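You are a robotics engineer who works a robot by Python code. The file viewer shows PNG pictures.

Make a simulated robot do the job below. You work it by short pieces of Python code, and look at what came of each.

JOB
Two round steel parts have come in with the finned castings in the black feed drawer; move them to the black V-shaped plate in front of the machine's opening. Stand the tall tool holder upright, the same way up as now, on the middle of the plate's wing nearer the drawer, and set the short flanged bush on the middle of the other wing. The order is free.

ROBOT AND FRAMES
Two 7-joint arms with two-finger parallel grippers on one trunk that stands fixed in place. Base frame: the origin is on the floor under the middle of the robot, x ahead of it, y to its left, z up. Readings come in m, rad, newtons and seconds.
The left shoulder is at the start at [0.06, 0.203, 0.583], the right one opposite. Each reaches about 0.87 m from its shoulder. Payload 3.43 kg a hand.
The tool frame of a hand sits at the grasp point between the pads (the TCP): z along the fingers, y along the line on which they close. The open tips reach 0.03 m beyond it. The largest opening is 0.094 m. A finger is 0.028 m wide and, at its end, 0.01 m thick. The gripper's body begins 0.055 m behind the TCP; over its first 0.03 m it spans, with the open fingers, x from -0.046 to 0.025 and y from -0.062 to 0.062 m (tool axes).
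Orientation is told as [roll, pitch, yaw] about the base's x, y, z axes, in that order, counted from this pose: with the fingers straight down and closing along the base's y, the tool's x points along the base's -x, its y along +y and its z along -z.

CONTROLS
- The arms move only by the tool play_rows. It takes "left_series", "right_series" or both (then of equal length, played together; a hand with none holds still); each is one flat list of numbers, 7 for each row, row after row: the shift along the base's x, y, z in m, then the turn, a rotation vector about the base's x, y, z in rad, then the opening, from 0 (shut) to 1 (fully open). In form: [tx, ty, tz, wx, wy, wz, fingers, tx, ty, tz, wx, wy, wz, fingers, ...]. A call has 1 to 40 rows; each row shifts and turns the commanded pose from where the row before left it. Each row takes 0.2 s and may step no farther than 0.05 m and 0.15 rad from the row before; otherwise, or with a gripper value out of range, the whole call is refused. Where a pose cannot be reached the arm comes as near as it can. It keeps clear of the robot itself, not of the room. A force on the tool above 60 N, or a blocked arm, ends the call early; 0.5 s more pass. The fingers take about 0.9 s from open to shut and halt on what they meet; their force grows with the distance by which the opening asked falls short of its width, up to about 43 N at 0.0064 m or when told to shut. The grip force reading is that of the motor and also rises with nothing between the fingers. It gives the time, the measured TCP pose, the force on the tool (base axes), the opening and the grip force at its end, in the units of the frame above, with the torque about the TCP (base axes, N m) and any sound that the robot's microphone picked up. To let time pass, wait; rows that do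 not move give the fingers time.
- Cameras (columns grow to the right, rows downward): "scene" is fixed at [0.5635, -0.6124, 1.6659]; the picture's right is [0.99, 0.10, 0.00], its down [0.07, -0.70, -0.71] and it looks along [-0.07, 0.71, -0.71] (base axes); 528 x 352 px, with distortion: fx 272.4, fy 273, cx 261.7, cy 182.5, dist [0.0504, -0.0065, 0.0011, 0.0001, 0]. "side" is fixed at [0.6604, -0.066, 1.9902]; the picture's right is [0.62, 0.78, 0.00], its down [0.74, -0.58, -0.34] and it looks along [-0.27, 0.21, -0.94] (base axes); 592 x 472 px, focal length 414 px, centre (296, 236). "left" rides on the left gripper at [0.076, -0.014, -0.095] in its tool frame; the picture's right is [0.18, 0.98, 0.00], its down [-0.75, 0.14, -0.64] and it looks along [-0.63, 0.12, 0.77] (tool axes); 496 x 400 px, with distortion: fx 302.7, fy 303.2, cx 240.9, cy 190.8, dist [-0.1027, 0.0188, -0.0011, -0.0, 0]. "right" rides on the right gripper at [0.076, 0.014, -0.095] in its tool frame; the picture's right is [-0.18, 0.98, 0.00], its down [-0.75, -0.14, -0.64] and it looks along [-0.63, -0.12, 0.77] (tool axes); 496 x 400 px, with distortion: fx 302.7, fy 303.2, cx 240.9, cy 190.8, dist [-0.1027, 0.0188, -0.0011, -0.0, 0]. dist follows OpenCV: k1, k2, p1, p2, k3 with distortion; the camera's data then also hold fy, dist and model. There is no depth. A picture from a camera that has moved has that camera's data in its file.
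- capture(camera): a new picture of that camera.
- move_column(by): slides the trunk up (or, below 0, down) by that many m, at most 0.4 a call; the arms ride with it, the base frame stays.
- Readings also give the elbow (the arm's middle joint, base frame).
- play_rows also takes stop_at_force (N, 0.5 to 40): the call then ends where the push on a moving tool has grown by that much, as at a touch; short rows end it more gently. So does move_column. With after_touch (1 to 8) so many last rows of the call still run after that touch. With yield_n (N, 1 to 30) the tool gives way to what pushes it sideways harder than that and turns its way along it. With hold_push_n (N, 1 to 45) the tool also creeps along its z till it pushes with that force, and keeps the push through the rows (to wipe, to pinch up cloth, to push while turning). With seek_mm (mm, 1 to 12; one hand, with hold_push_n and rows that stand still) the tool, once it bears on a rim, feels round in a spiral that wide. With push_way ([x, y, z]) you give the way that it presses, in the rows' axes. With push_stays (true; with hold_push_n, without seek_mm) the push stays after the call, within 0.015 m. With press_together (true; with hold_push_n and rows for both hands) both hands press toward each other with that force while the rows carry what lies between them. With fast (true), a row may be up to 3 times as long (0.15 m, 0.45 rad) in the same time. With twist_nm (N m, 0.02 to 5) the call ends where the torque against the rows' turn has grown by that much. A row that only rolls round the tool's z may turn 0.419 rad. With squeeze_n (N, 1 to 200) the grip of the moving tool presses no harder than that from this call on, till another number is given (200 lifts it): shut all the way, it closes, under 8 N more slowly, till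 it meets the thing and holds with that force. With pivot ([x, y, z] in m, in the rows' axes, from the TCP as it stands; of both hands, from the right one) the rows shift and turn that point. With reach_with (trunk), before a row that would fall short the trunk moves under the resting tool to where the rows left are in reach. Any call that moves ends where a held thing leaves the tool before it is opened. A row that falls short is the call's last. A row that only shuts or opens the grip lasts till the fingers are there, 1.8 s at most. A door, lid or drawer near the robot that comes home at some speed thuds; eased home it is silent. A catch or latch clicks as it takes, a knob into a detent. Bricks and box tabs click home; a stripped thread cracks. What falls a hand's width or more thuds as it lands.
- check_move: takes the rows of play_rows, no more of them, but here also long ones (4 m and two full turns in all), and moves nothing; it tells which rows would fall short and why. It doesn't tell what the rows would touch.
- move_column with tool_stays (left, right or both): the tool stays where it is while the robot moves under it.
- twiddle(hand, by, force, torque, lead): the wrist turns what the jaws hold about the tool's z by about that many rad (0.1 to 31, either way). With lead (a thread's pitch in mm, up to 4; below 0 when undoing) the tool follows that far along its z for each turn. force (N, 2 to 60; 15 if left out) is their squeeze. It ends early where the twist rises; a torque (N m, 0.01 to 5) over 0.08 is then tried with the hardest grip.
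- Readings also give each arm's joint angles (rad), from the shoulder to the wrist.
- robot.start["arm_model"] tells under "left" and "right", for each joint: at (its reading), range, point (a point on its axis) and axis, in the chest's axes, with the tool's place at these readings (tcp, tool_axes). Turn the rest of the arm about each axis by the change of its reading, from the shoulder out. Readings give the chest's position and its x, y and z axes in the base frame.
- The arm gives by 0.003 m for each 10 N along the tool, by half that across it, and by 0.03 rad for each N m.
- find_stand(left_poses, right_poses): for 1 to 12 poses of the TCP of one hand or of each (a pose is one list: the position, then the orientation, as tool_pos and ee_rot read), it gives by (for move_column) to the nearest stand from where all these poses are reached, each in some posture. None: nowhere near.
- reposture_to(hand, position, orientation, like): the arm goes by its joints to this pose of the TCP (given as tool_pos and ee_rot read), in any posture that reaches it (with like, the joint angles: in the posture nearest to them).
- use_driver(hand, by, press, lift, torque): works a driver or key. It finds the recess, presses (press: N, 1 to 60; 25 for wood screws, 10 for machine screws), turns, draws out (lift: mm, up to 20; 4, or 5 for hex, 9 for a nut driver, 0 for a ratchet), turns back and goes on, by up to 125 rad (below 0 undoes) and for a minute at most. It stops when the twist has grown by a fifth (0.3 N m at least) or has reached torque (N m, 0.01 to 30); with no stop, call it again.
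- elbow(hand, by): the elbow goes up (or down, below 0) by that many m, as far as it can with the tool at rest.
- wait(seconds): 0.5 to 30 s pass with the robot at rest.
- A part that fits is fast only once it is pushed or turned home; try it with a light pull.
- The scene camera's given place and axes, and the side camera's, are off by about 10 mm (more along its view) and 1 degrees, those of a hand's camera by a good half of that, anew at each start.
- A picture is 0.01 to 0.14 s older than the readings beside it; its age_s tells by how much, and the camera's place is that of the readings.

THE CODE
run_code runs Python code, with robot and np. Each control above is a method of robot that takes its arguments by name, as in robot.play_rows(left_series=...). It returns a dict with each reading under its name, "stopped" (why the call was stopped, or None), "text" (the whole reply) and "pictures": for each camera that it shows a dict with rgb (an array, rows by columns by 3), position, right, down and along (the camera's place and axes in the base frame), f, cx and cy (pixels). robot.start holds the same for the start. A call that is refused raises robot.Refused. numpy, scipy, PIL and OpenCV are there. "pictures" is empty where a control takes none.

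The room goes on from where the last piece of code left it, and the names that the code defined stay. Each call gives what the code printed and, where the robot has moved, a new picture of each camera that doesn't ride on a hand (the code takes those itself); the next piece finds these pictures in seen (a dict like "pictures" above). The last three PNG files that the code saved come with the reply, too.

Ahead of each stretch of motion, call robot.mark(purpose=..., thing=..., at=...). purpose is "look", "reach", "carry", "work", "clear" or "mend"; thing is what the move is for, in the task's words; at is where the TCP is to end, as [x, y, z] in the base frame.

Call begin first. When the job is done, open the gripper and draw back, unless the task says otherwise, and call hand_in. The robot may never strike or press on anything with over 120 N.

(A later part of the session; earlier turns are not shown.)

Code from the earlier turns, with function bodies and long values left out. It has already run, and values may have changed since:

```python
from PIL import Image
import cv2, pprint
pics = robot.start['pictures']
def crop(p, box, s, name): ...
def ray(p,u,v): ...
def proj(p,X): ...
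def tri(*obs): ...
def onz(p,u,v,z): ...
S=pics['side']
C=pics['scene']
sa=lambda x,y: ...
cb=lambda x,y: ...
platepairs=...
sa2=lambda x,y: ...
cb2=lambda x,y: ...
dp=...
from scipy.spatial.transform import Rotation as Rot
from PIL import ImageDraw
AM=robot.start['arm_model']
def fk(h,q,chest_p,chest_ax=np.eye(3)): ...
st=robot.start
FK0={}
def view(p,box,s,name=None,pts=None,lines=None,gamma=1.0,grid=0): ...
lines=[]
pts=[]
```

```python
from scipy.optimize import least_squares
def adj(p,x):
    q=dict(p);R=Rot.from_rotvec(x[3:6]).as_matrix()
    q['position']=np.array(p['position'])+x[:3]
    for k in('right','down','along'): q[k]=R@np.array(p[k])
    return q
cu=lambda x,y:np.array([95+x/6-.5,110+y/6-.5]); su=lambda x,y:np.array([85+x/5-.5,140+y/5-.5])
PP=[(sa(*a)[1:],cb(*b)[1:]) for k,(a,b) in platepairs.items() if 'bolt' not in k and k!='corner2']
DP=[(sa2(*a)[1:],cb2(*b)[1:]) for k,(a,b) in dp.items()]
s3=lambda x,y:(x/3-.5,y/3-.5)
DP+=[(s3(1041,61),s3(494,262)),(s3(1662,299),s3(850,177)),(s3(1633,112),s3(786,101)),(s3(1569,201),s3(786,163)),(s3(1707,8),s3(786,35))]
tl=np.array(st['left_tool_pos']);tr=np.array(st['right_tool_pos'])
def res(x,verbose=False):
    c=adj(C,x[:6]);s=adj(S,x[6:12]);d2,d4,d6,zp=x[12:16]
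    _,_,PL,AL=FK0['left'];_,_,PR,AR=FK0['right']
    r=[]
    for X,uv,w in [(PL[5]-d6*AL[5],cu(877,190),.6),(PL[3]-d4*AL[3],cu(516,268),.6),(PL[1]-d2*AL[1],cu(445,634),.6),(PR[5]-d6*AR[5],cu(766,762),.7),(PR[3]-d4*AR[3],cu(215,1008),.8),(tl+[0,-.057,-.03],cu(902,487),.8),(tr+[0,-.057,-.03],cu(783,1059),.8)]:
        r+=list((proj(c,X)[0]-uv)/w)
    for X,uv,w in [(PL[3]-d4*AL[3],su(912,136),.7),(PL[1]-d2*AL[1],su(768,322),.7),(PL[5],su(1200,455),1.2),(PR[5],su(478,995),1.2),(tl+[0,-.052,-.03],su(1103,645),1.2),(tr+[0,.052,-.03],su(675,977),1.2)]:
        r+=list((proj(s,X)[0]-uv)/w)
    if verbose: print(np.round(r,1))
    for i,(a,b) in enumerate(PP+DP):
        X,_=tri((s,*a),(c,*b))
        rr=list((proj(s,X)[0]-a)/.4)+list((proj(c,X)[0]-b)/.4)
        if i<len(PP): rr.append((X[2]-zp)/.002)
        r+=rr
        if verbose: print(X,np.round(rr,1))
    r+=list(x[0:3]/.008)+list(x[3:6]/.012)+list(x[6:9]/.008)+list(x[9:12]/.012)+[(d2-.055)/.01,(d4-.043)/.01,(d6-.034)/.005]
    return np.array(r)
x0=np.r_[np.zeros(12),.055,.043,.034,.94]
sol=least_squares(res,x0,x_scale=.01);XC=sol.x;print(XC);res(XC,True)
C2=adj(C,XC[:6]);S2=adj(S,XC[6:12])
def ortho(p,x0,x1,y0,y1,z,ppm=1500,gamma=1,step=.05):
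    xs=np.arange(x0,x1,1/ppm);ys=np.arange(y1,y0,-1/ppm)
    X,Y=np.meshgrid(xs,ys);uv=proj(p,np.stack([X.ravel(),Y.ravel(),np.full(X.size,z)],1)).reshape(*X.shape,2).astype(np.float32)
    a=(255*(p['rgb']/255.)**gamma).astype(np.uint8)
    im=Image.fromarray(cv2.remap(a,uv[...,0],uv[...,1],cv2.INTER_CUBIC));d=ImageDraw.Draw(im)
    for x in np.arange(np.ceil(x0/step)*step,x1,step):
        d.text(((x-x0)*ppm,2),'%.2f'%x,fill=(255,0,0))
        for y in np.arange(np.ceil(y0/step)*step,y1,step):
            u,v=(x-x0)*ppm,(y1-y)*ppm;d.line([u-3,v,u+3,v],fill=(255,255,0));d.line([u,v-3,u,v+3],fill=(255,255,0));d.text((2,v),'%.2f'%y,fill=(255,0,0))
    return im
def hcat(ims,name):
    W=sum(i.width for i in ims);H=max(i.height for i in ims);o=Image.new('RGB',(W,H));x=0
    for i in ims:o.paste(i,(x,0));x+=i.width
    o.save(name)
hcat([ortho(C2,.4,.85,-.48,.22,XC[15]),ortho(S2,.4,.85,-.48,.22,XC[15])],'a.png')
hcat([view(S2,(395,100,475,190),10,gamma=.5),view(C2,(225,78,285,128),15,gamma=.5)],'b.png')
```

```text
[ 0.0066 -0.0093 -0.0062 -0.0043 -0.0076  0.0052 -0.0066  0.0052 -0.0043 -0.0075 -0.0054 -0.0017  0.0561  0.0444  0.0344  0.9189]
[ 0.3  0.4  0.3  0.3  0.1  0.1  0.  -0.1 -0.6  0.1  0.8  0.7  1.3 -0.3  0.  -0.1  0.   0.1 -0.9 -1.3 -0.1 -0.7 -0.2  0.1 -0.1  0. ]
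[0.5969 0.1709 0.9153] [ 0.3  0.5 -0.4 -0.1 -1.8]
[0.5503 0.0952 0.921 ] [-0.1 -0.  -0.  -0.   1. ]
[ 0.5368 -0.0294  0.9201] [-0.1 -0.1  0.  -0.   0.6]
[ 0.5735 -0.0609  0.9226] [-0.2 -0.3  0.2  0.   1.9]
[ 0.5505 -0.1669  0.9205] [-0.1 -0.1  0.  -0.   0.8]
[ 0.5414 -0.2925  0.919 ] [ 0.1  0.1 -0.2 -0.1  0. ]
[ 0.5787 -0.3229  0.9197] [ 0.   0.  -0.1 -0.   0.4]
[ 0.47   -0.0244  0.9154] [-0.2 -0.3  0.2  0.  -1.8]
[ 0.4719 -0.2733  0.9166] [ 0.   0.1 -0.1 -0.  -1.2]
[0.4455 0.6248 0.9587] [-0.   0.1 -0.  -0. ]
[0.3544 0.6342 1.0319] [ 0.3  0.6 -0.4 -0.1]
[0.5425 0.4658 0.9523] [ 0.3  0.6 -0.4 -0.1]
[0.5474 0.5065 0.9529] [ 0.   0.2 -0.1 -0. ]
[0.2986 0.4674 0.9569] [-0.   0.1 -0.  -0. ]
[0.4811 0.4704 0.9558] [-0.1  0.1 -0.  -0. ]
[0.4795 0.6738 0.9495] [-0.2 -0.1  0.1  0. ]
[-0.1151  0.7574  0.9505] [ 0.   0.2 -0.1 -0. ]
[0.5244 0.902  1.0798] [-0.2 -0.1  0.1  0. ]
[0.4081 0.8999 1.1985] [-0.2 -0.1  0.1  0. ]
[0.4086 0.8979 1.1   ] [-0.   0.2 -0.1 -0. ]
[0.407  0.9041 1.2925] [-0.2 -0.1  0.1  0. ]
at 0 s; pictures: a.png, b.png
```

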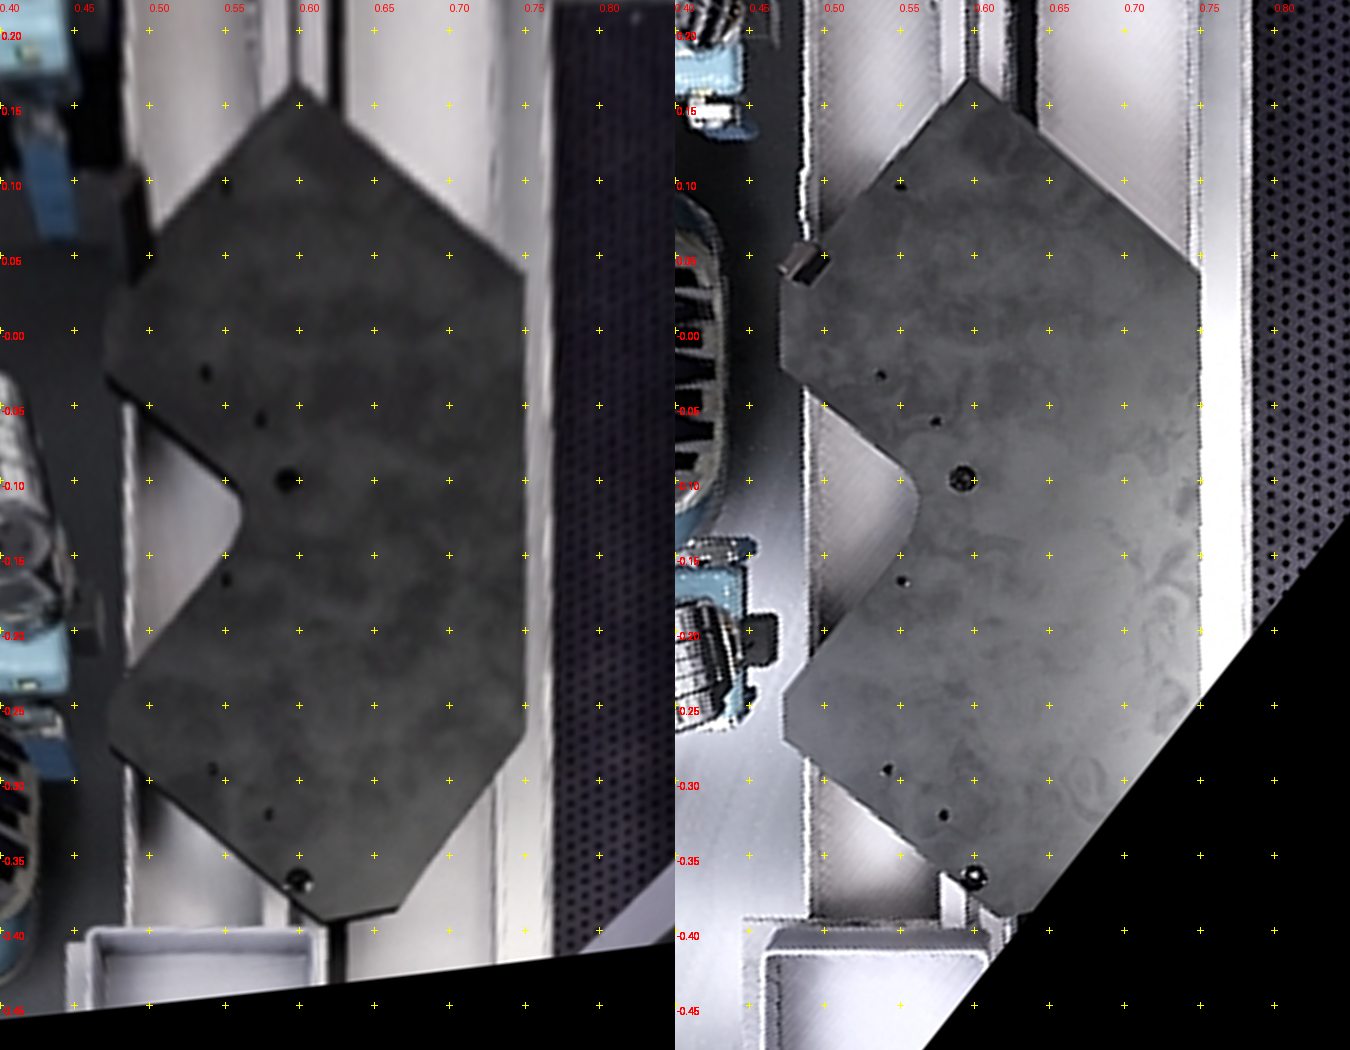

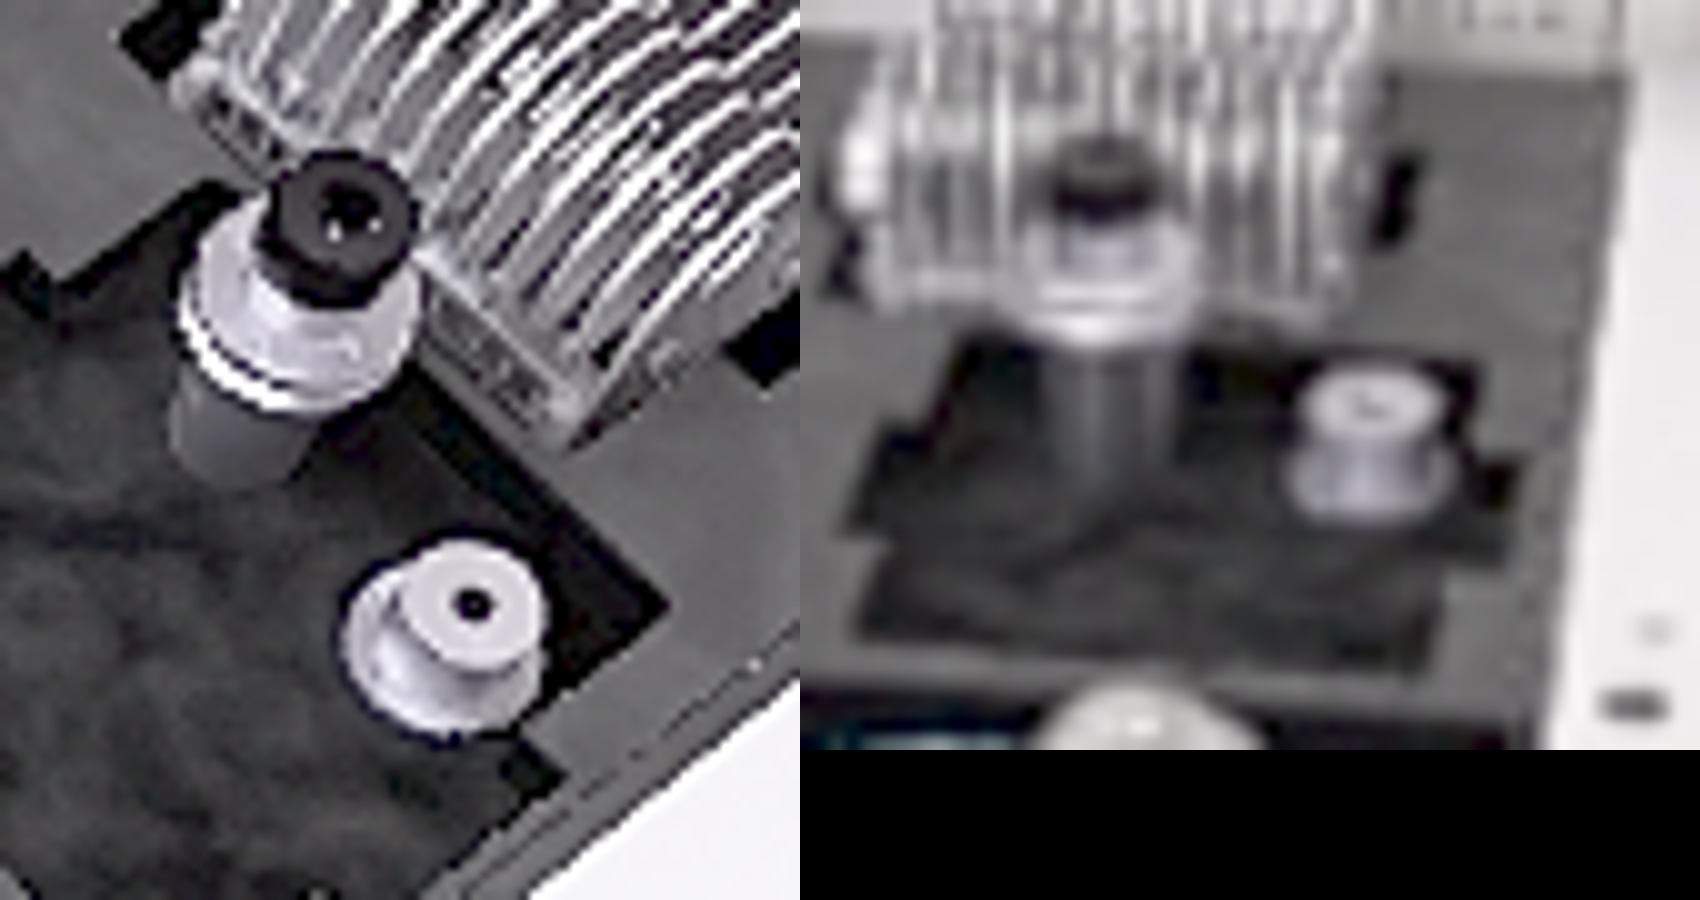

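```python
sv=lambda x,y:(S2,395+x/10-.5,100+y/10-.5)
cv=lambda x,y:(C2,225+(x-800)/15-.5,78+y/15-.5)
for k,a,b in [('bushtop',(474,605),(1372,404)),('bushflange',(443,645),(1368,465)),('holdertop',(345,215),(1106,162)),('holderflange',(303,285),(1106,252)),('holderbase',(240,432),(1105,455))]:
    print(k,*tri(sv(*a),cv(*b)))
def circ(c,r,z): return [[c[0]+r*np.cos(t),c[1]+r*np.sin(t),z] for t in np.linspace(0,2*np.pi,41)]
B=(.4455,.6248);H=(.3545,.632)
L=[circ(B,.02,.959),circ(B,.029,.922),circ(H,.021,1.04),circ(H,.021,1.02),circ(H,.0315,.998),circ(H,.0315,.982),circ(H,.018,.917)]
hcat([view(S2,(395,100,475,190),10,gamma=.5,lines=L),view(C2,(225,78,285,128),15,gamma=.5,lines=L)],'b.png')
hcat([ortho(C2,.2,.62,.38,.8,.953,2000,.5),ortho(S2,.2,.62,.38,.8,.953,2000,.5)],'a.png')
sa=lambda x,y:(S2,150+x/5-.5,270+y/5-.5)
cb=lambda x,y:(C2,200+x/6-.5,160+y/6-.5)
print('block top',tri(sa(695,150),cb(356,148)))
# plate halves
poly=np.array([[.47,-.024],[.47,.027],[.597,.17],[.751,.038],[.751,-.27],[.665,-.385],[.618,-.392],[.472,-.273],[.472,-.24],[.556,-.14],[.563,-.118],[.556,-.096]])
g=np.zeros((700,400),np.uint8);cv2.fillPoly(g,[np.round((poly-[.4,-.45])*1000).astype(np.int32)],1)
D=cv2.distanceTransform(g,cv2.DIST_L2,5);yy,xx=np.nonzero(g);X=xx/1000+.4;Y=yy/1000-.45
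for m in (Y>-.118,Y<-.118):
    i=np.argmax(D[yy[m],xx[m]]);print(X[m].mean(),Y[m].mean(),'incircle',X[m][i],Y[m][i],D[yy[m],xx[m]][i])
```

```text
bushtop [0.4455 0.6256 0.9579] [0.0004, 0.0004]
bushflange [0.4446 0.6241 0.936 ] [0.0006, 0.0006]
holdertop [0.3558 0.6324 1.0345] [0.0007, 0.0007]
holderflange [0.3554 0.6286 1.0053] [0.0005, 0.0005]
holderbase [0.3538 0.6337 0.9274] [0.002, 0.002]
block top (array([0.4922, 0.0418, 0.9801]), [0.001, 0.001])
0.6196061656490295 0.002921380936460724 incircle 0.637 -0.015000000000000013 114.196976
0.6262753491520593 -0.2407628616217757 incircle 0.624 -0.24300000000000002 118.181465
at 0 s; pictures: b.png, a.png
```

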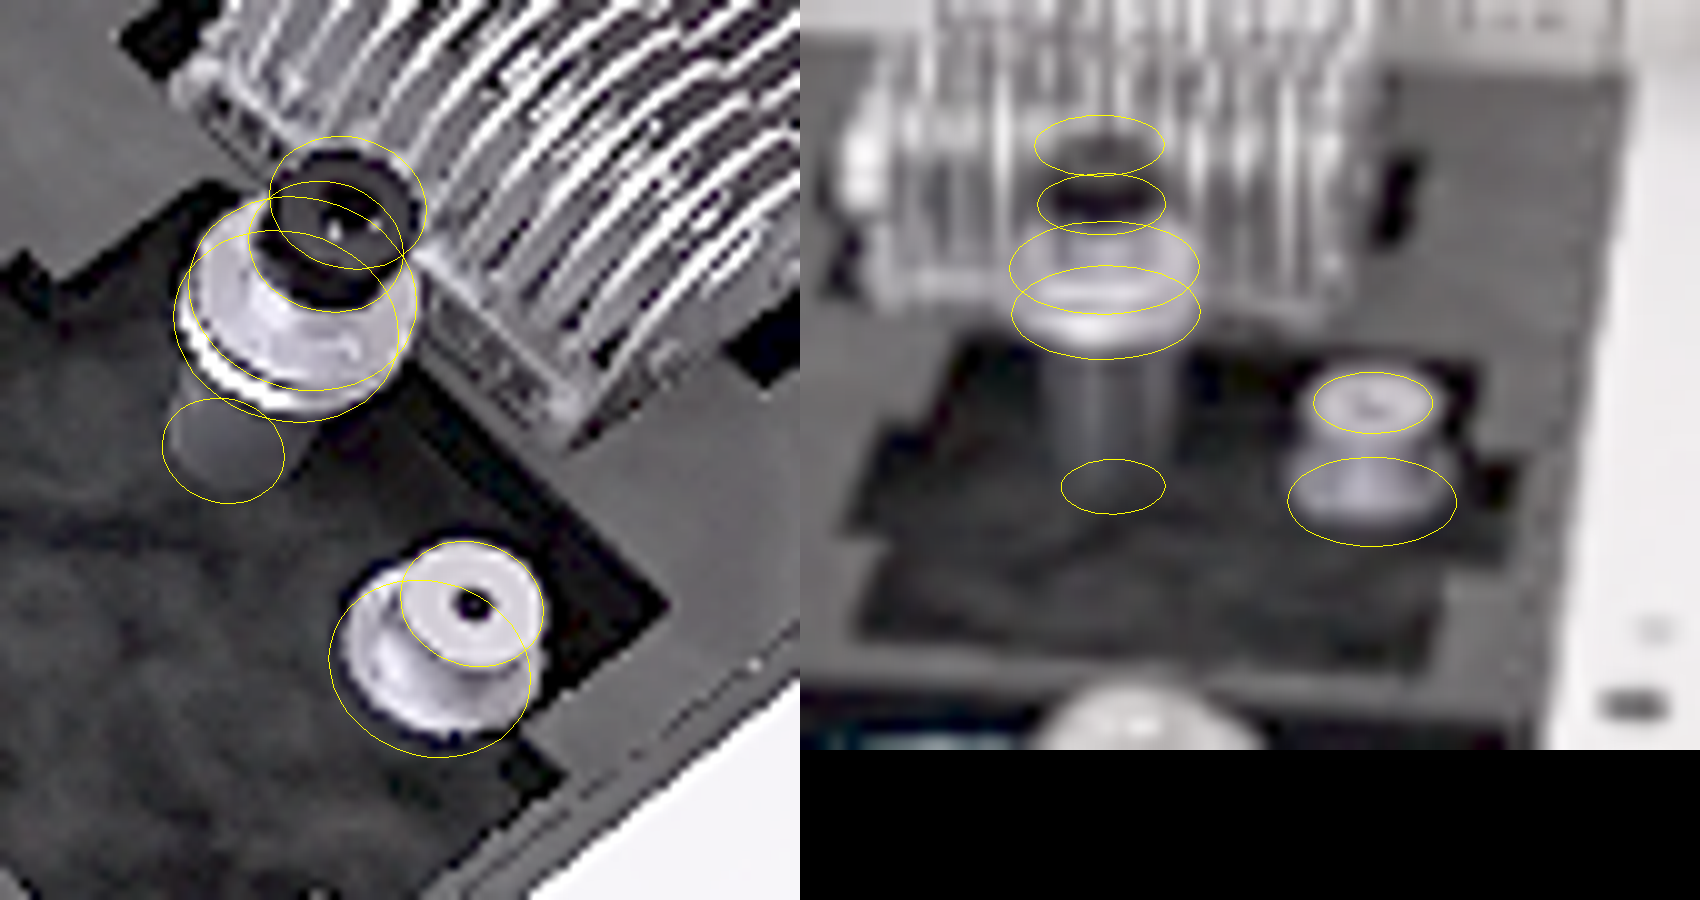

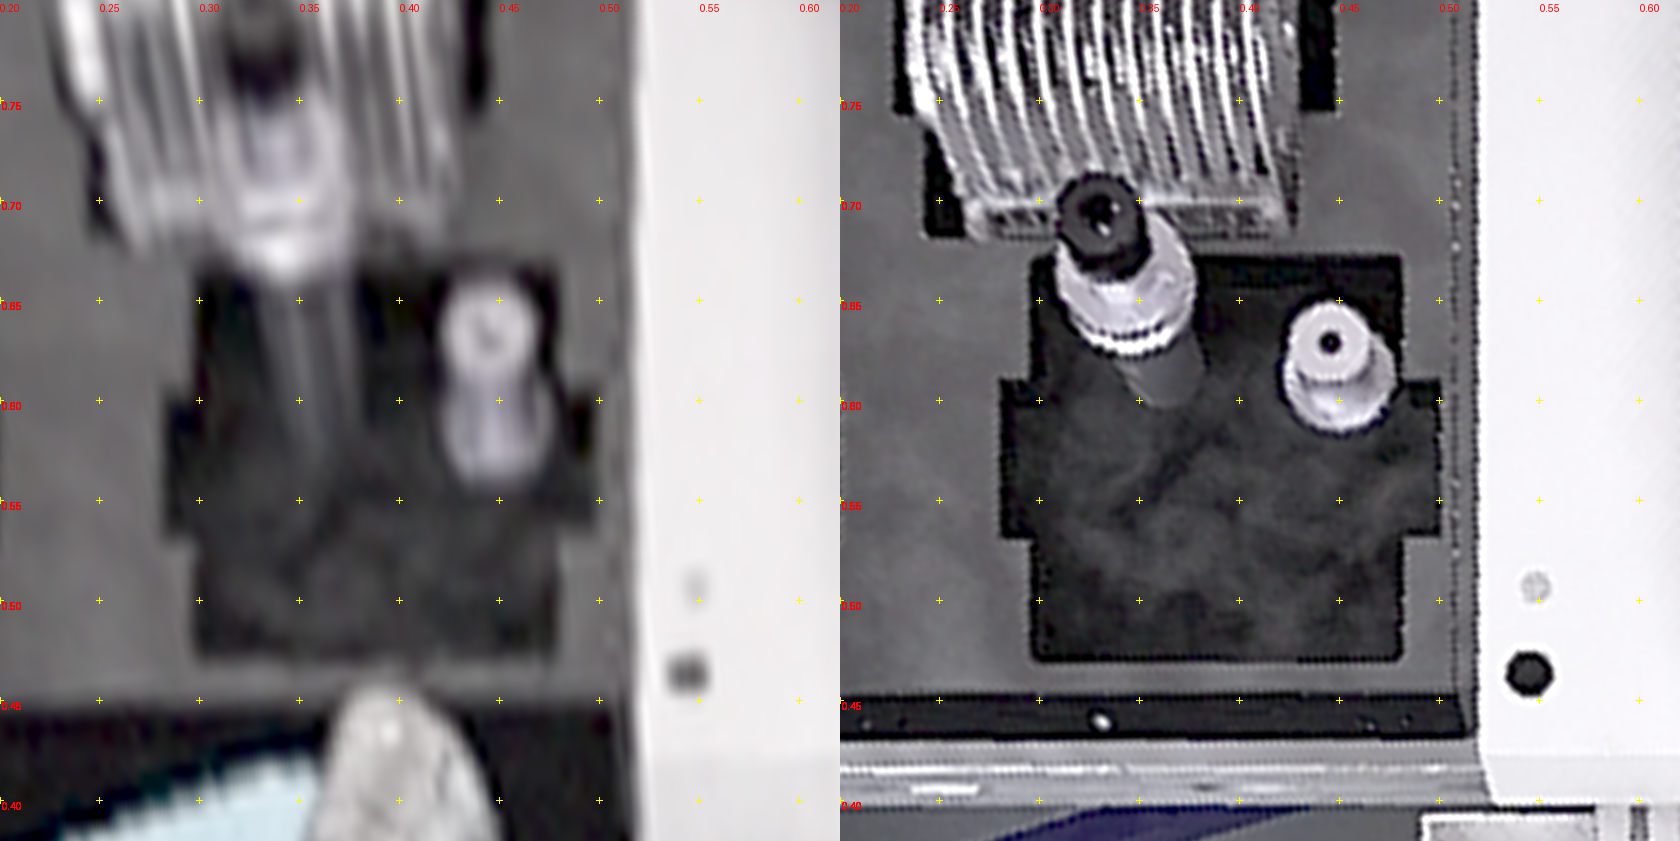

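```python
R0=np.diag([-1.,1,-1])
def Rtool(th,psi): return Rot.from_euler('xyz',[0,-np.radians(90-th),np.radians(psi)]).as_matrix()@R0
def rpy(R): return Rot.from_matrix(R@R0).as_euler('xyz')
def Rfrom(e): return Rot.from_euler('xyz',e).as_matrix()@R0
def tcp_for(c,zcorner,th,psi,beyond=.005):
    t=np.radians(th);h=np.array([np.cos(np.radians(psi)),np.sin(np.radians(psi)),0])
    return np.array([c[0],c[1],zcorner])+h*(beyond+.014*np.sin(t)-.03*np.cos(t))+np.array([0,0,.014*np.cos(t)+.03*np.sin(t)])
for th in (30,33,35,37,39,41,45):
    p=tcp_for((.62,-.243),.919+.011,th,-38)
    w=p-Rtool(th,-38)[:,2]*.205
    r=robot.find_stand(left_poses=[list(map(float,np.r_[p,rpy(Rtool(th,-38))]))])
    print(th,p,np.linalg.norm(w-[.0605,.2024,.6937]),r['text'])
hcat([view(C2,(210,135,270,200),14,gamma=.45),view(S2,(280,205,345,280),12,gamma=.7)],'a.png')
view(S2,(150,295,235,375),12,'b.png',gamma=.7)
```

```text
30 [ 0.609  -0.2344  0.9571] 0.6388202760899319 by: None
33 [ 0.6101 -0.2353  0.9581] 0.650404741894778 by: None
35 [ 0.6109 -0.2359  0.9587] 0.6582556674390644 by: None
37 [ 0.6117 -0.2365  0.9592] 0.6661938095913041 by: None
39 [ 0.6125 -0.2371  0.9598] 0.6742065882653258 by: None
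41 [ 0.6133 -0.2378  0.9602] 0.6822817844876503 by: None
45 [ 0.615  -0.2391  0.9611] 0.698572373224798 by: None
at 0 s; pictures: scene, side, a.png, b.png
```

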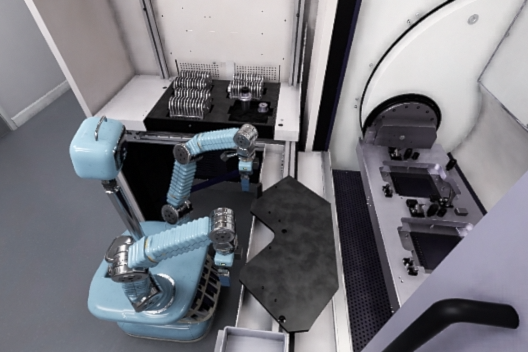

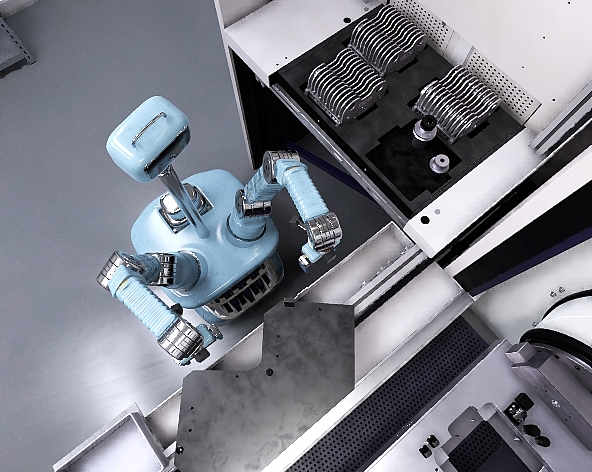

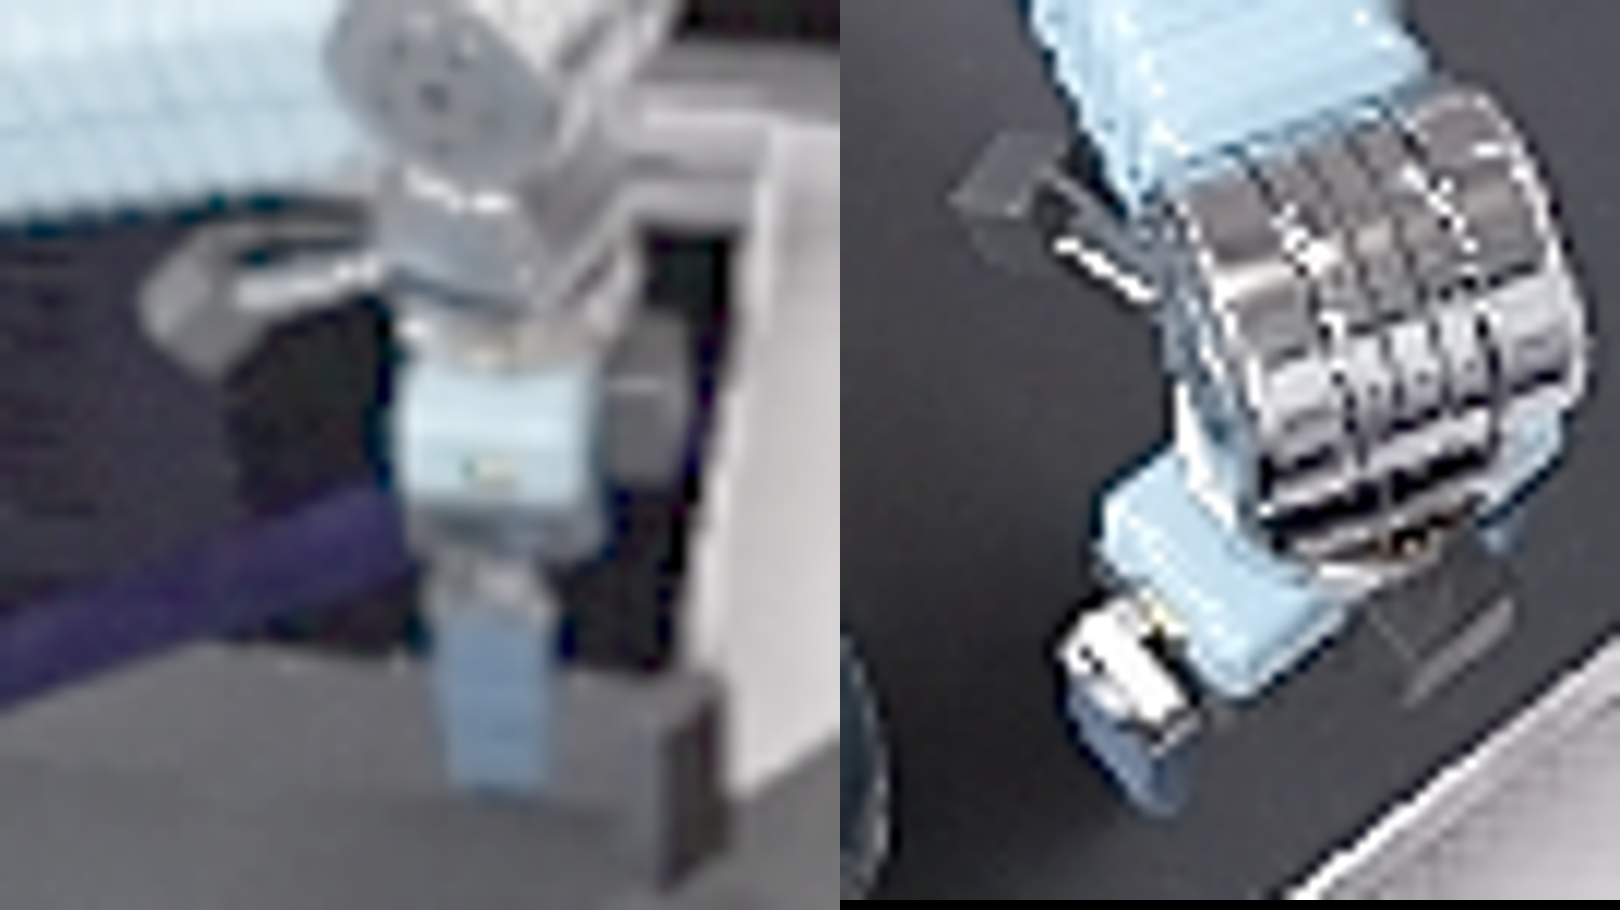

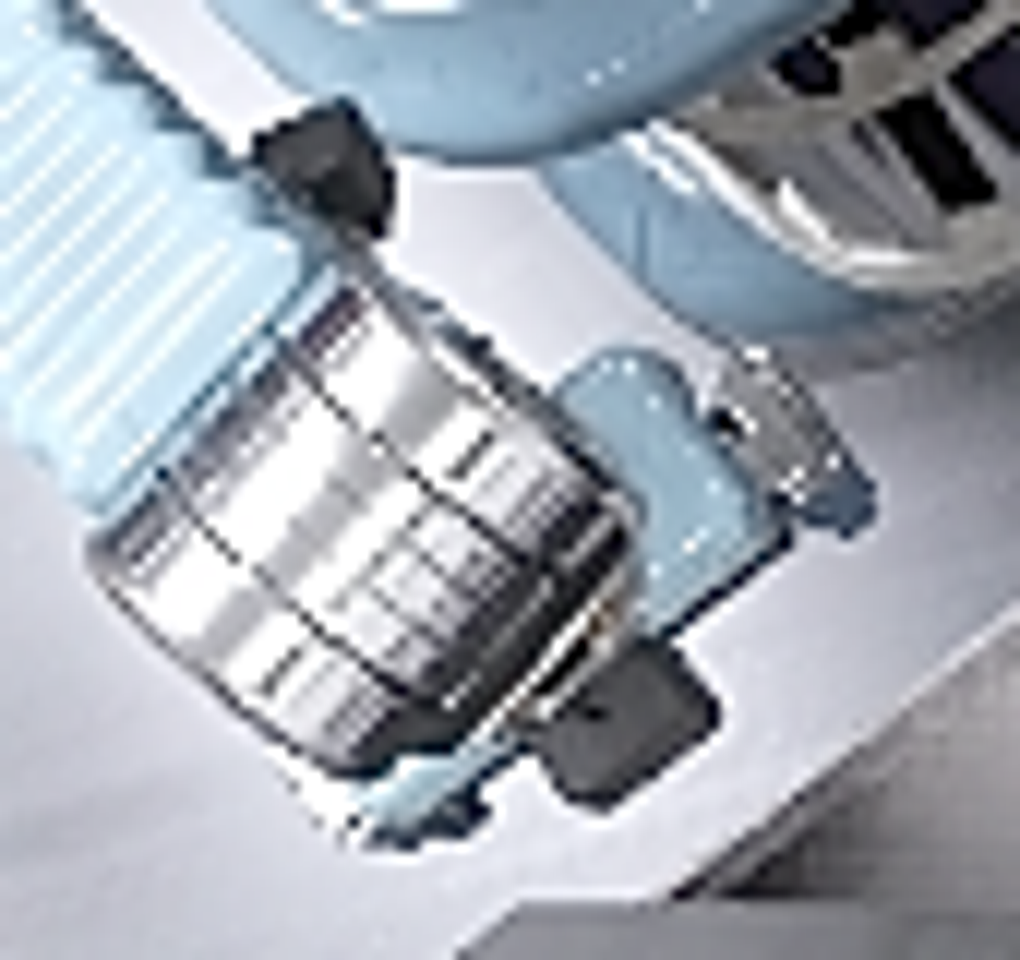

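```python
SH=np.array([.0605,.2024,.6937])
def fs(p,R,h='left'):
    return robot.find_stand(**{h+'_poses':[list(map(float,np.r_[p,rpy(R)]))]})['text']
for psi in (-38,-20,0):
    c=SH[:2]+.715*np.array([np.cos(np.radians(psi)),np.sin(np.radians(psi))])
    for th in (15,20,25,28,30,33,35):
        p=tcp_for(c,.93,th,psi);R=Rtool(th,psi);w=p-R[:,2]*.205
        print(psi,th,round(np.linalg.norm(w-SH),4),fs(p,R))
for th in (30,35,40,45,50,55,60):
    print(th,'holder',fs(tcp_for(H,1.01,th,55),Rtool(th,55)),'place',fs(tcp_for((.618,.005),1.0,th,-20),Rtool(th,-20)),'bush',fs(tcp_for(B,.938,th,35),Rtool(th,35)))
p=tcp_for((.62,-.243),.93,30,-38);R=Rtool(30,-38)
print(robot.check_move(left_series=list(map(float,np.r_[p-tl-[0,0,.112],Rot.from_matrix(R@R0.T).as_rotvec(),1])),right_series=[-.1,-.2,0,0,0,0,1])['text'])
```

```text
-38 15 0.5858 by: None
-38 20 0.6023 by: None
-38 25 0.62 by: None
-38 28 0.6311 by: None
-38 30 0.6387 by: None
-38 33 0.6503 by: None
-38 35 0.6581 by: None
-20 15 0.5858 by: 0.1
-20 20 0.6023 by: 0.1
-20 25 0.62 by: 0.1
-20 28 0.6311 by: None
-20 30 0.6387 by: None
-20 33 0.6503 by: None
-20 35 0.6581 by: None
0 15 0.5858 by: 0.1
0 20 0.6023 by: 0.1
0 25 0.62 by: 0.1
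0 28 0.6311 by: None
0 30 0.6387 by: None
0 33 0.6503 by: None
0 35 0.6581 by: None
30 holder by: 0.1 place by: 0.1 bush by: 0.1
35 holder by: 0.1 place by: 0.1 bush by: 0.1
40 holder by: 0.1 place by: None bush by: 0.1
45 holder by: 0.1 place by: None bush by: 0.1
50 holder by: None place by: None bush by: 0.1
55 holder by: None place by: None bush by: None
60 holder by: None place by: None bush by: None
every row is in reach
at 0 s; pictures: scene, side
```

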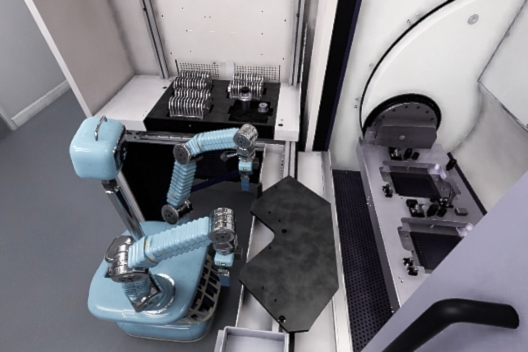

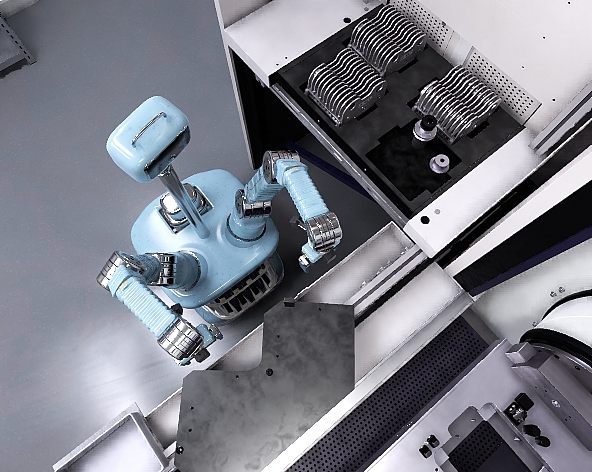

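```python
for tgt in ((.62,-.243),(.61,-.24)):
  for th in (30,32,33,34,35,36,37,39):
    p=tcp_for(tgt,.93,th,-38);R=Rtool(th,-38);w=p-R[:,2]*.205
    print(tgt,th,round(np.linalg.norm(w-SH),4),robot.check_move(left_series=list(map(float,np.r_[p-tl-[0,0,.112],Rot.from_matrix(R@R0.T).as_rotvec(),1])),right_series=[-.1,-.2,0,0,0,0,1])['text'])
# camera housing overlay
def cambox(p,a=.0125,b=.0125,d0=0,d1=-.025):
    o=np.array(p['position']);r,dn,al=[np.array(p[k]) for k in('right','down','along')]
    q=[(-1,-1),(1,-1),(1,1),(-1,1),(-1,-1)]
    L=[[o+r*a*i+dn*b*j+al*d for i,j in q] for d in(d0,d1)]
    return L+[[L[0][k],L[1][k]] for k in range(4)]
L=cambox(pics['left'])+cambox(pics['right'])
hcat([view(C2,(210,135,250,175),16,gamma=.45,lines=L),view(S2,(280,205,315,240),16,gamma=.7,lines=L),view(S2,(160,295,195,330),16,gamma=.7,lines=L)],'a.png')
```

```text
(0.62, -0.243) 30 0.6388 every row is in reach
(0.62, -0.243) 32 0.6465 every row is in reach
(0.62, -0.243) 33 0.6504 every row is in reach
(0.62, -0.243) 34 0.6543 every row is in reach
(0.62, -0.243) 35 0.6583 every row is in reach
(0.62, -0.243) 36 0.6622 every row is in reach
(0.62, -0.243) 37 0.6662 every row is in reach
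(0.62, -0.243) 39 0.6742 left hand would fall short: row 1 (row 1: the arm is stretched; short by 0.029 m and 0.07 rad; no clear posture reaches the last pose from here; it does with the tool turned by [-0.419, -0.14, -0.279] rad about the base axes; with reach_with the robot looks for a place from which the rows are in reach)
(0.61, -0.24) 30 0.6309 every row is in reach
(0.61, -0.24) 32 0.6386 every row is in reach
(0.61, -0.24) 33 0.6425 every row is in reach
(0.61, -0.24) 34 0.6465 every row is in reach
(0.61, -0.24) 35 0.6504 every row is in reach
(0.61, -0.24) 36 0.6544 every row is in reach
(0.61, -0.24) 37 0.6584 every row is in reach
(0.61, -0.24) 39 0.6664 every row is in reach
at 0 s; pictures: scene, side, a.png
```

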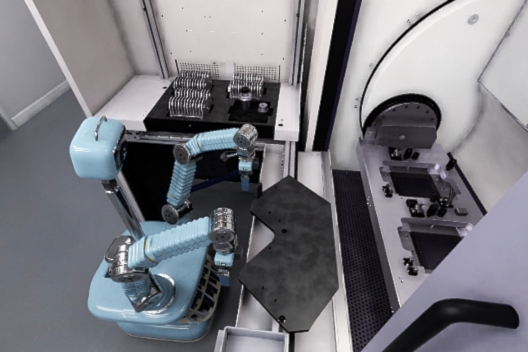

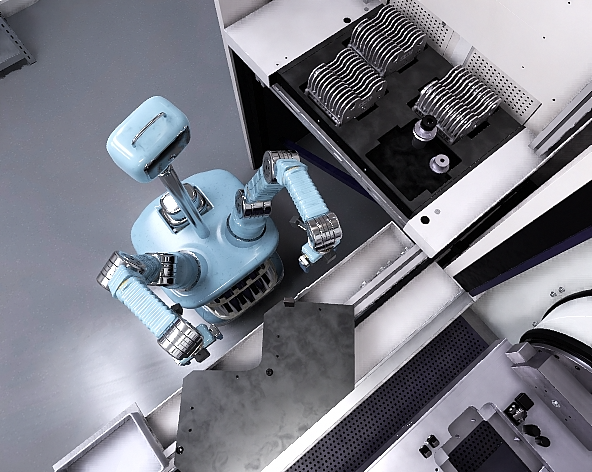

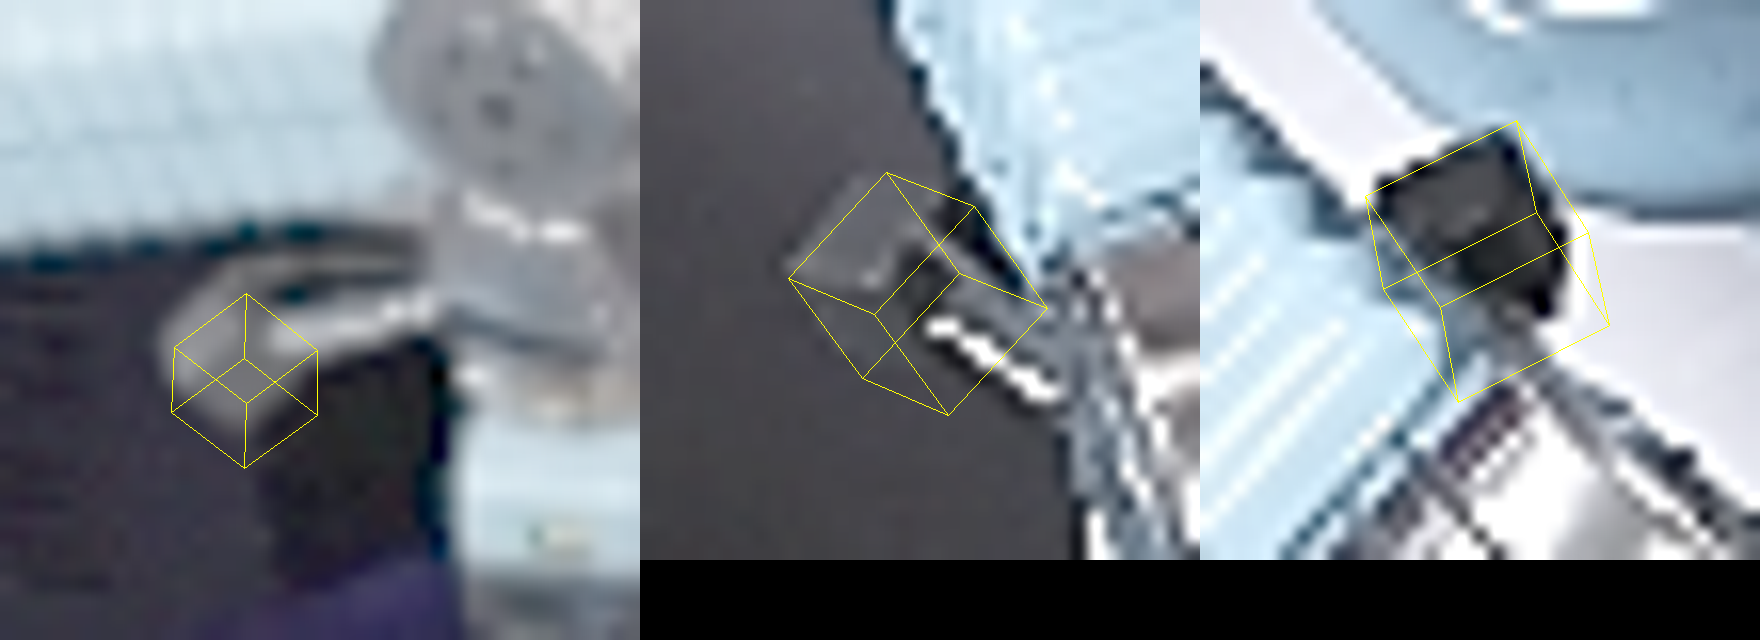

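```python
from scipy.interpolate import PchipInterpolator
H=(.355,.631);B=(.445,.625)
gH=tcp_for(H,1.009,35,55,beyond=.008)
robot.mark(purpose='reach',thing='tall tool holder',at=list(map(float,gH)))
last=robot.move_column(by=0.112);print(last['text'])
def path(h,wps,n=None,v=.035,w=.11,grip=None,state=None):
    """wps: list of (pos, rpy). smooth eased path from the present pose; grip: number or (from,to)"""
    s=state or last
    Q=np.array([np.r_[s[h+'_tool_pos'],s[h+'_ee_rot']]]+[np.r_[p,e] for p,e in wps])
    d=np.maximum(np.linalg.norm(np.diff(Q[:,:3],axis=0),axis=1)/v,np.linalg.norm(np.diff(Q[:,3:],axis=0),axis=1)/w)+1e-6
    u=np.r_[0,np.cumsum(d)];f=PchipInterpolator(u,Q)
    if n is None: n=int(np.ceil(u[-1]))+3
    k=np.arange(n)+.5;sp=np.minimum(1,np.minimum(k,n-k)/3.);t=np.r_[0,np.cumsum(sp)];t=t/t[-1]*u[-1]
    P=f(t);rows=[]
    g=np.full(n,grip) if np.isscalar(grip) else np.array(grip if len(grip)==n else np.linspace(grip[0],grip[1],n+1)[1:])
    for i in range(n):
        rows.append(np.r_[P[i+1,:3]-P[i,:3],Rot.from_matrix(Rfrom(P[i+1,3:])@Rfrom(P[i,3:]).T).as_rotvec(),g[i]])
    return np.array(rows),P
fl=lambda rows:[float(x) for x in np.ravel(rows)]
E=lambda th,psi:np.array([0,-np.radians(90-th),np.radians(psi)])
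hd=lambda psi:np.array([np.cos(np.radians(psi)),np.sin(np.radians(psi)),0])
preH=gH-.085*hd(55)+[0,0,.015]
rows,P=path('left',[((.385,.39,1.04),E(55,28)),(preH,E(35,55))],grip=1.0)
print(P);print(robot.check_move(left_series=fl(rows))['text'])
t0=np.array(last['left_tool_pos'])
for tgt in ((.62,-.243),(.612,-.24)):
  for th in (28,30,32,33,34,35,36,37):
    p=tcp_for(tgt,.93,th,-38);R=Rtool(th,-38);w=p-R[:,2]*.205
    print(tgt,th,round(np.linalg.norm(w-SH),4),robot.check_move(left_series=fl(np.r_[p-t0,Rot.from_matrix(R@R0.T).as_rotvec(),1]),right_series=[-.1,-.2,0,0,0,0,1])['text'][:120])
```

```text
time_s: 1.9
left_tool_pos: [0.4243, 0.203, 0.968]
left_ee_rot: [0.0, 0.002, 0.0]
left_wrist_force: [0.4, -0.3, 0.3]
left_torque: [0.0, -0.01, 0.0]
left_width: 0.0939
left_finger_force: 0.0
left_joint angles: [-0.389, 0.199, 0.047, 1.096, -0.354, 1.977, 0.318]
left_elbow: [0.1559, 0.2757, 1.0178]
right_tool_pos: [0.4252, -0.2026, 0.9694]
right_ee_rot: [0.0, 0.001, 0.0]
right_wrist_force: [0.5, 0.5, -0.7]
right_torque: [-0.01, 0.01, 0.01]
right_width: 0.0941
right_finger_force: 0.0
right_joint angles: [-0.817, 0.222, -0.525, 1.093, -0.243, 1.951, 0.216]
right_elbow: [0.1464, -0.2542, 1.026]
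trunk travel left (down, up): [-0.25, 0.0]
chest position: [0.001, -0.0004, 0.6935]
chest axes: [[1.0, 0.0, -0.002], [0.0, 1.0, -0.0001], [0.002, 0.0001, 1.0]]
[[ 0.4243  0.203   0.968   0.      0.002   0.    ]
 [ 0.4243  0.2068  0.9703  0.     -0.0136  0.0092]
 [ 0.4238  0.2183  0.9771  0.     -0.0598  0.0373]
 [ 0.4221  0.2378  0.988   0.     -0.1352  0.0861]
 [ 0.4184  0.2619  1.0003  0.     -0.2229  0.1474]
 [ 0.4134  0.2867  1.0114  0.     -0.3076  0.2117]
 [ 0.4072  0.3121  1.0211  0.     -0.3893  0.2787]
 [ 0.4001  0.3381  1.0293  0.     -0.4678  0.3481]
 [ 0.3924  0.3647  1.0357  0.     -0.5432  0.4198]
 [ 0.3845  0.3917  1.0402  0.     -0.6154  0.4934]
 [ 0.3746  0.4195  1.0437  0.     -0.6846  0.5703]
 [ 0.3617  0.4482  1.0469  0.     -0.751   0.6512]
 [ 0.3464  0.4777  1.0495  0.     -0.8144  0.7357]
 [ 0.3293  0.5079  1.0515  0.     -0.8749  0.8234]
 [ 0.314   0.5335  1.0524  0.     -0.923   0.8985]
 [ 0.3045  0.5491  1.0527  0.     -0.9508  0.9445]
 [ 0.3013  0.5544  1.0527  0.     -0.9599  0.9599]]
every row is in reach
(0.62, -0.243) 28 0.6312 every row is in reach
(0.62, -0.243) 30 0.6388 every row is in reach
(0.62, -0.243) 32 0.6465 every row is in reach
(0.62, -0.243) 33 0.6504 every row is in reach
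(0.62, -0.243) 34 0.6543 every row is in reach
(0.62, -0.243) 35 0.6583 every row is in reach
(0.62, -0.243) 36 0.6622 every row is in reach
(0.62, -0.243) 37 0.6662 left hand would fall short: row 1 (row 1: the arm is stretched; short by 0.006 m and 0.017 rad; no clear posture reaches
(0.612, -0.24) 28 0.6246 every row is in reach
(0.612, -0.24) 30 0.6322 every row is in reach
(0.612, -0.24) 32 0.6399 every row is in reach
(0.612, -0.24) 33 0.6438 every row is in reach
(0.612, -0.24) 34 0.6477 every row is in reach
(0.612, -0.24) 35 0.6517 every row is in reach
(0.612, -0.24) 36 0.6556 every row is in reach
(0.612, -0.24) 37 0.6596 every row is in reach
at 2 s; pictures: scene, side
```

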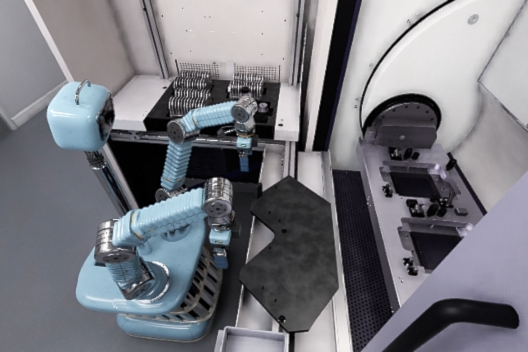

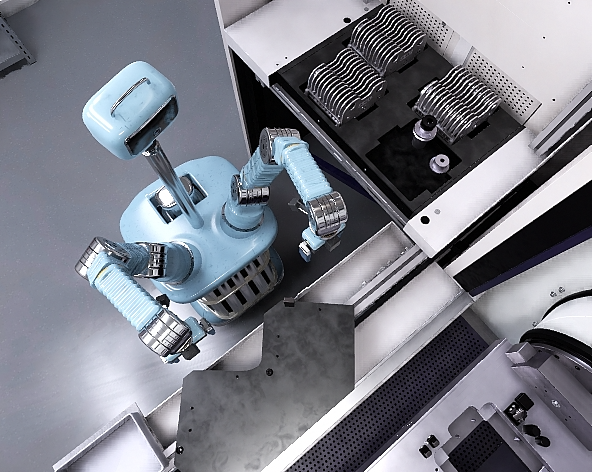

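```python
cc=onz(S2,1020/3,378/3,.955);print('casting corner',cc,onz(S2,1160/3,275/3,.97))
assert cc[0]<.18
last=robot.play_rows(left_series=fl(rows));print(last['text'])
def cap(c='left'): return robot.capture(camera=c)['pictures'][c]
L1=cap();st1=last;S_1=cap('side');C_1=cap('scene')
L=[circ(B,.02,.958),circ(B,.028,.936),circ(H,.02,1.035),circ(H,.0315,1.002),circ(H,.018,.927)]
hcat([view(L1,(0,0,496,400),2,gamma=.6).rotate(180),view(L1,(0,0,496,400),2,gamma=.6,lines=L).rotate(180)],'a.png')
```

```text
casting corner [0.1808 0.4759 0.955 ] [0.1833 0.6537 0.97  ]
Traceback (most recent call last):
  File "code11", line 3, in <module>
    assert cc[0]<.18
           ^^^^^^^^^
AssertionError
at 2 s; pictures: none, as the robot has not moved
```

```python
PSH=60
gH=tcp_for(H,1.009,35,PSH,beyond=.008)
preH=gH-.08*hd(PSH)+[0,0,.015]
rows,P=path('left',[((.385,.39,1.04),E(55,30)),(preH,E(35,PSH))],grip=1.0)
chk=robot.check_move(left_series=fl(rows))['text'];print(chk);assert chk.startswith('every')
last=robot.play_rows(left_series=fl(rows));print(last['text'])
def cap(c='left'): return robot.capture(camera=c)['pictures'][c]
L1=cap();st1=last;S_1=cap('side');C_1=cap('scene')
L=[circ(B,.02,.958),circ(B,.028,.936),circ(H,.02,1.035),circ(H,.0315,1.002),circ(H,.018,.927)]
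hcat([view(L1,(0,0,496,400),2,gamma=.6).rotate(180),view(L1,(0,0,496,400),2,gamma=.6,lines=L).rotate(180)],'a.png')
```

```text
every row is in reach
time_s: 6.5
left_tool_pos: [0.3105, 0.5554, 1.0533]
left_ee_rot: [0.004, -0.959, 1.049]
left_wrist_force: [0.4, 0.5, 0.6]
left_torque: [-0.04, -0.01, 0.0]
left_width: 0.0939
left_finger_force: 0.0
left_joint angles: [-0.099, -0.38, -0.131, 1.435, -1.112, 1.319, 0.735]
left_elbow: [-0.0345, 0.3309, 1.0044]
right_tool_pos: [0.4243, -0.2021, 0.9698]
right_ee_rot: [-0.002, 0.001, 0.0]
right_wrist_force: [-0.9, -1.1, -0.8]
right_torque: [0.01, 0.0, -0.05]
right_width: 0.0941
right_finger_force: 0.0
right_joint angles: [-0.815, 0.223, -0.525, 1.089, -0.241, 1.953, 0.215]
right_elbow: [0.149, -0.2533, 1.0263]
left joints allow a turn about the tool's z of: [3.665, -2.269]
trunk travel left (down, up): [-0.25, 0.0]
chest position: [0.0005, 0.0001, 0.6936]
chest axes: [[1.0, 0.0, -0.0013], [0.0, 1.0, -0.0007], [0.0013, 0.0007, 1.0]]
at 7 s; pictures: scene, side, a.png
```

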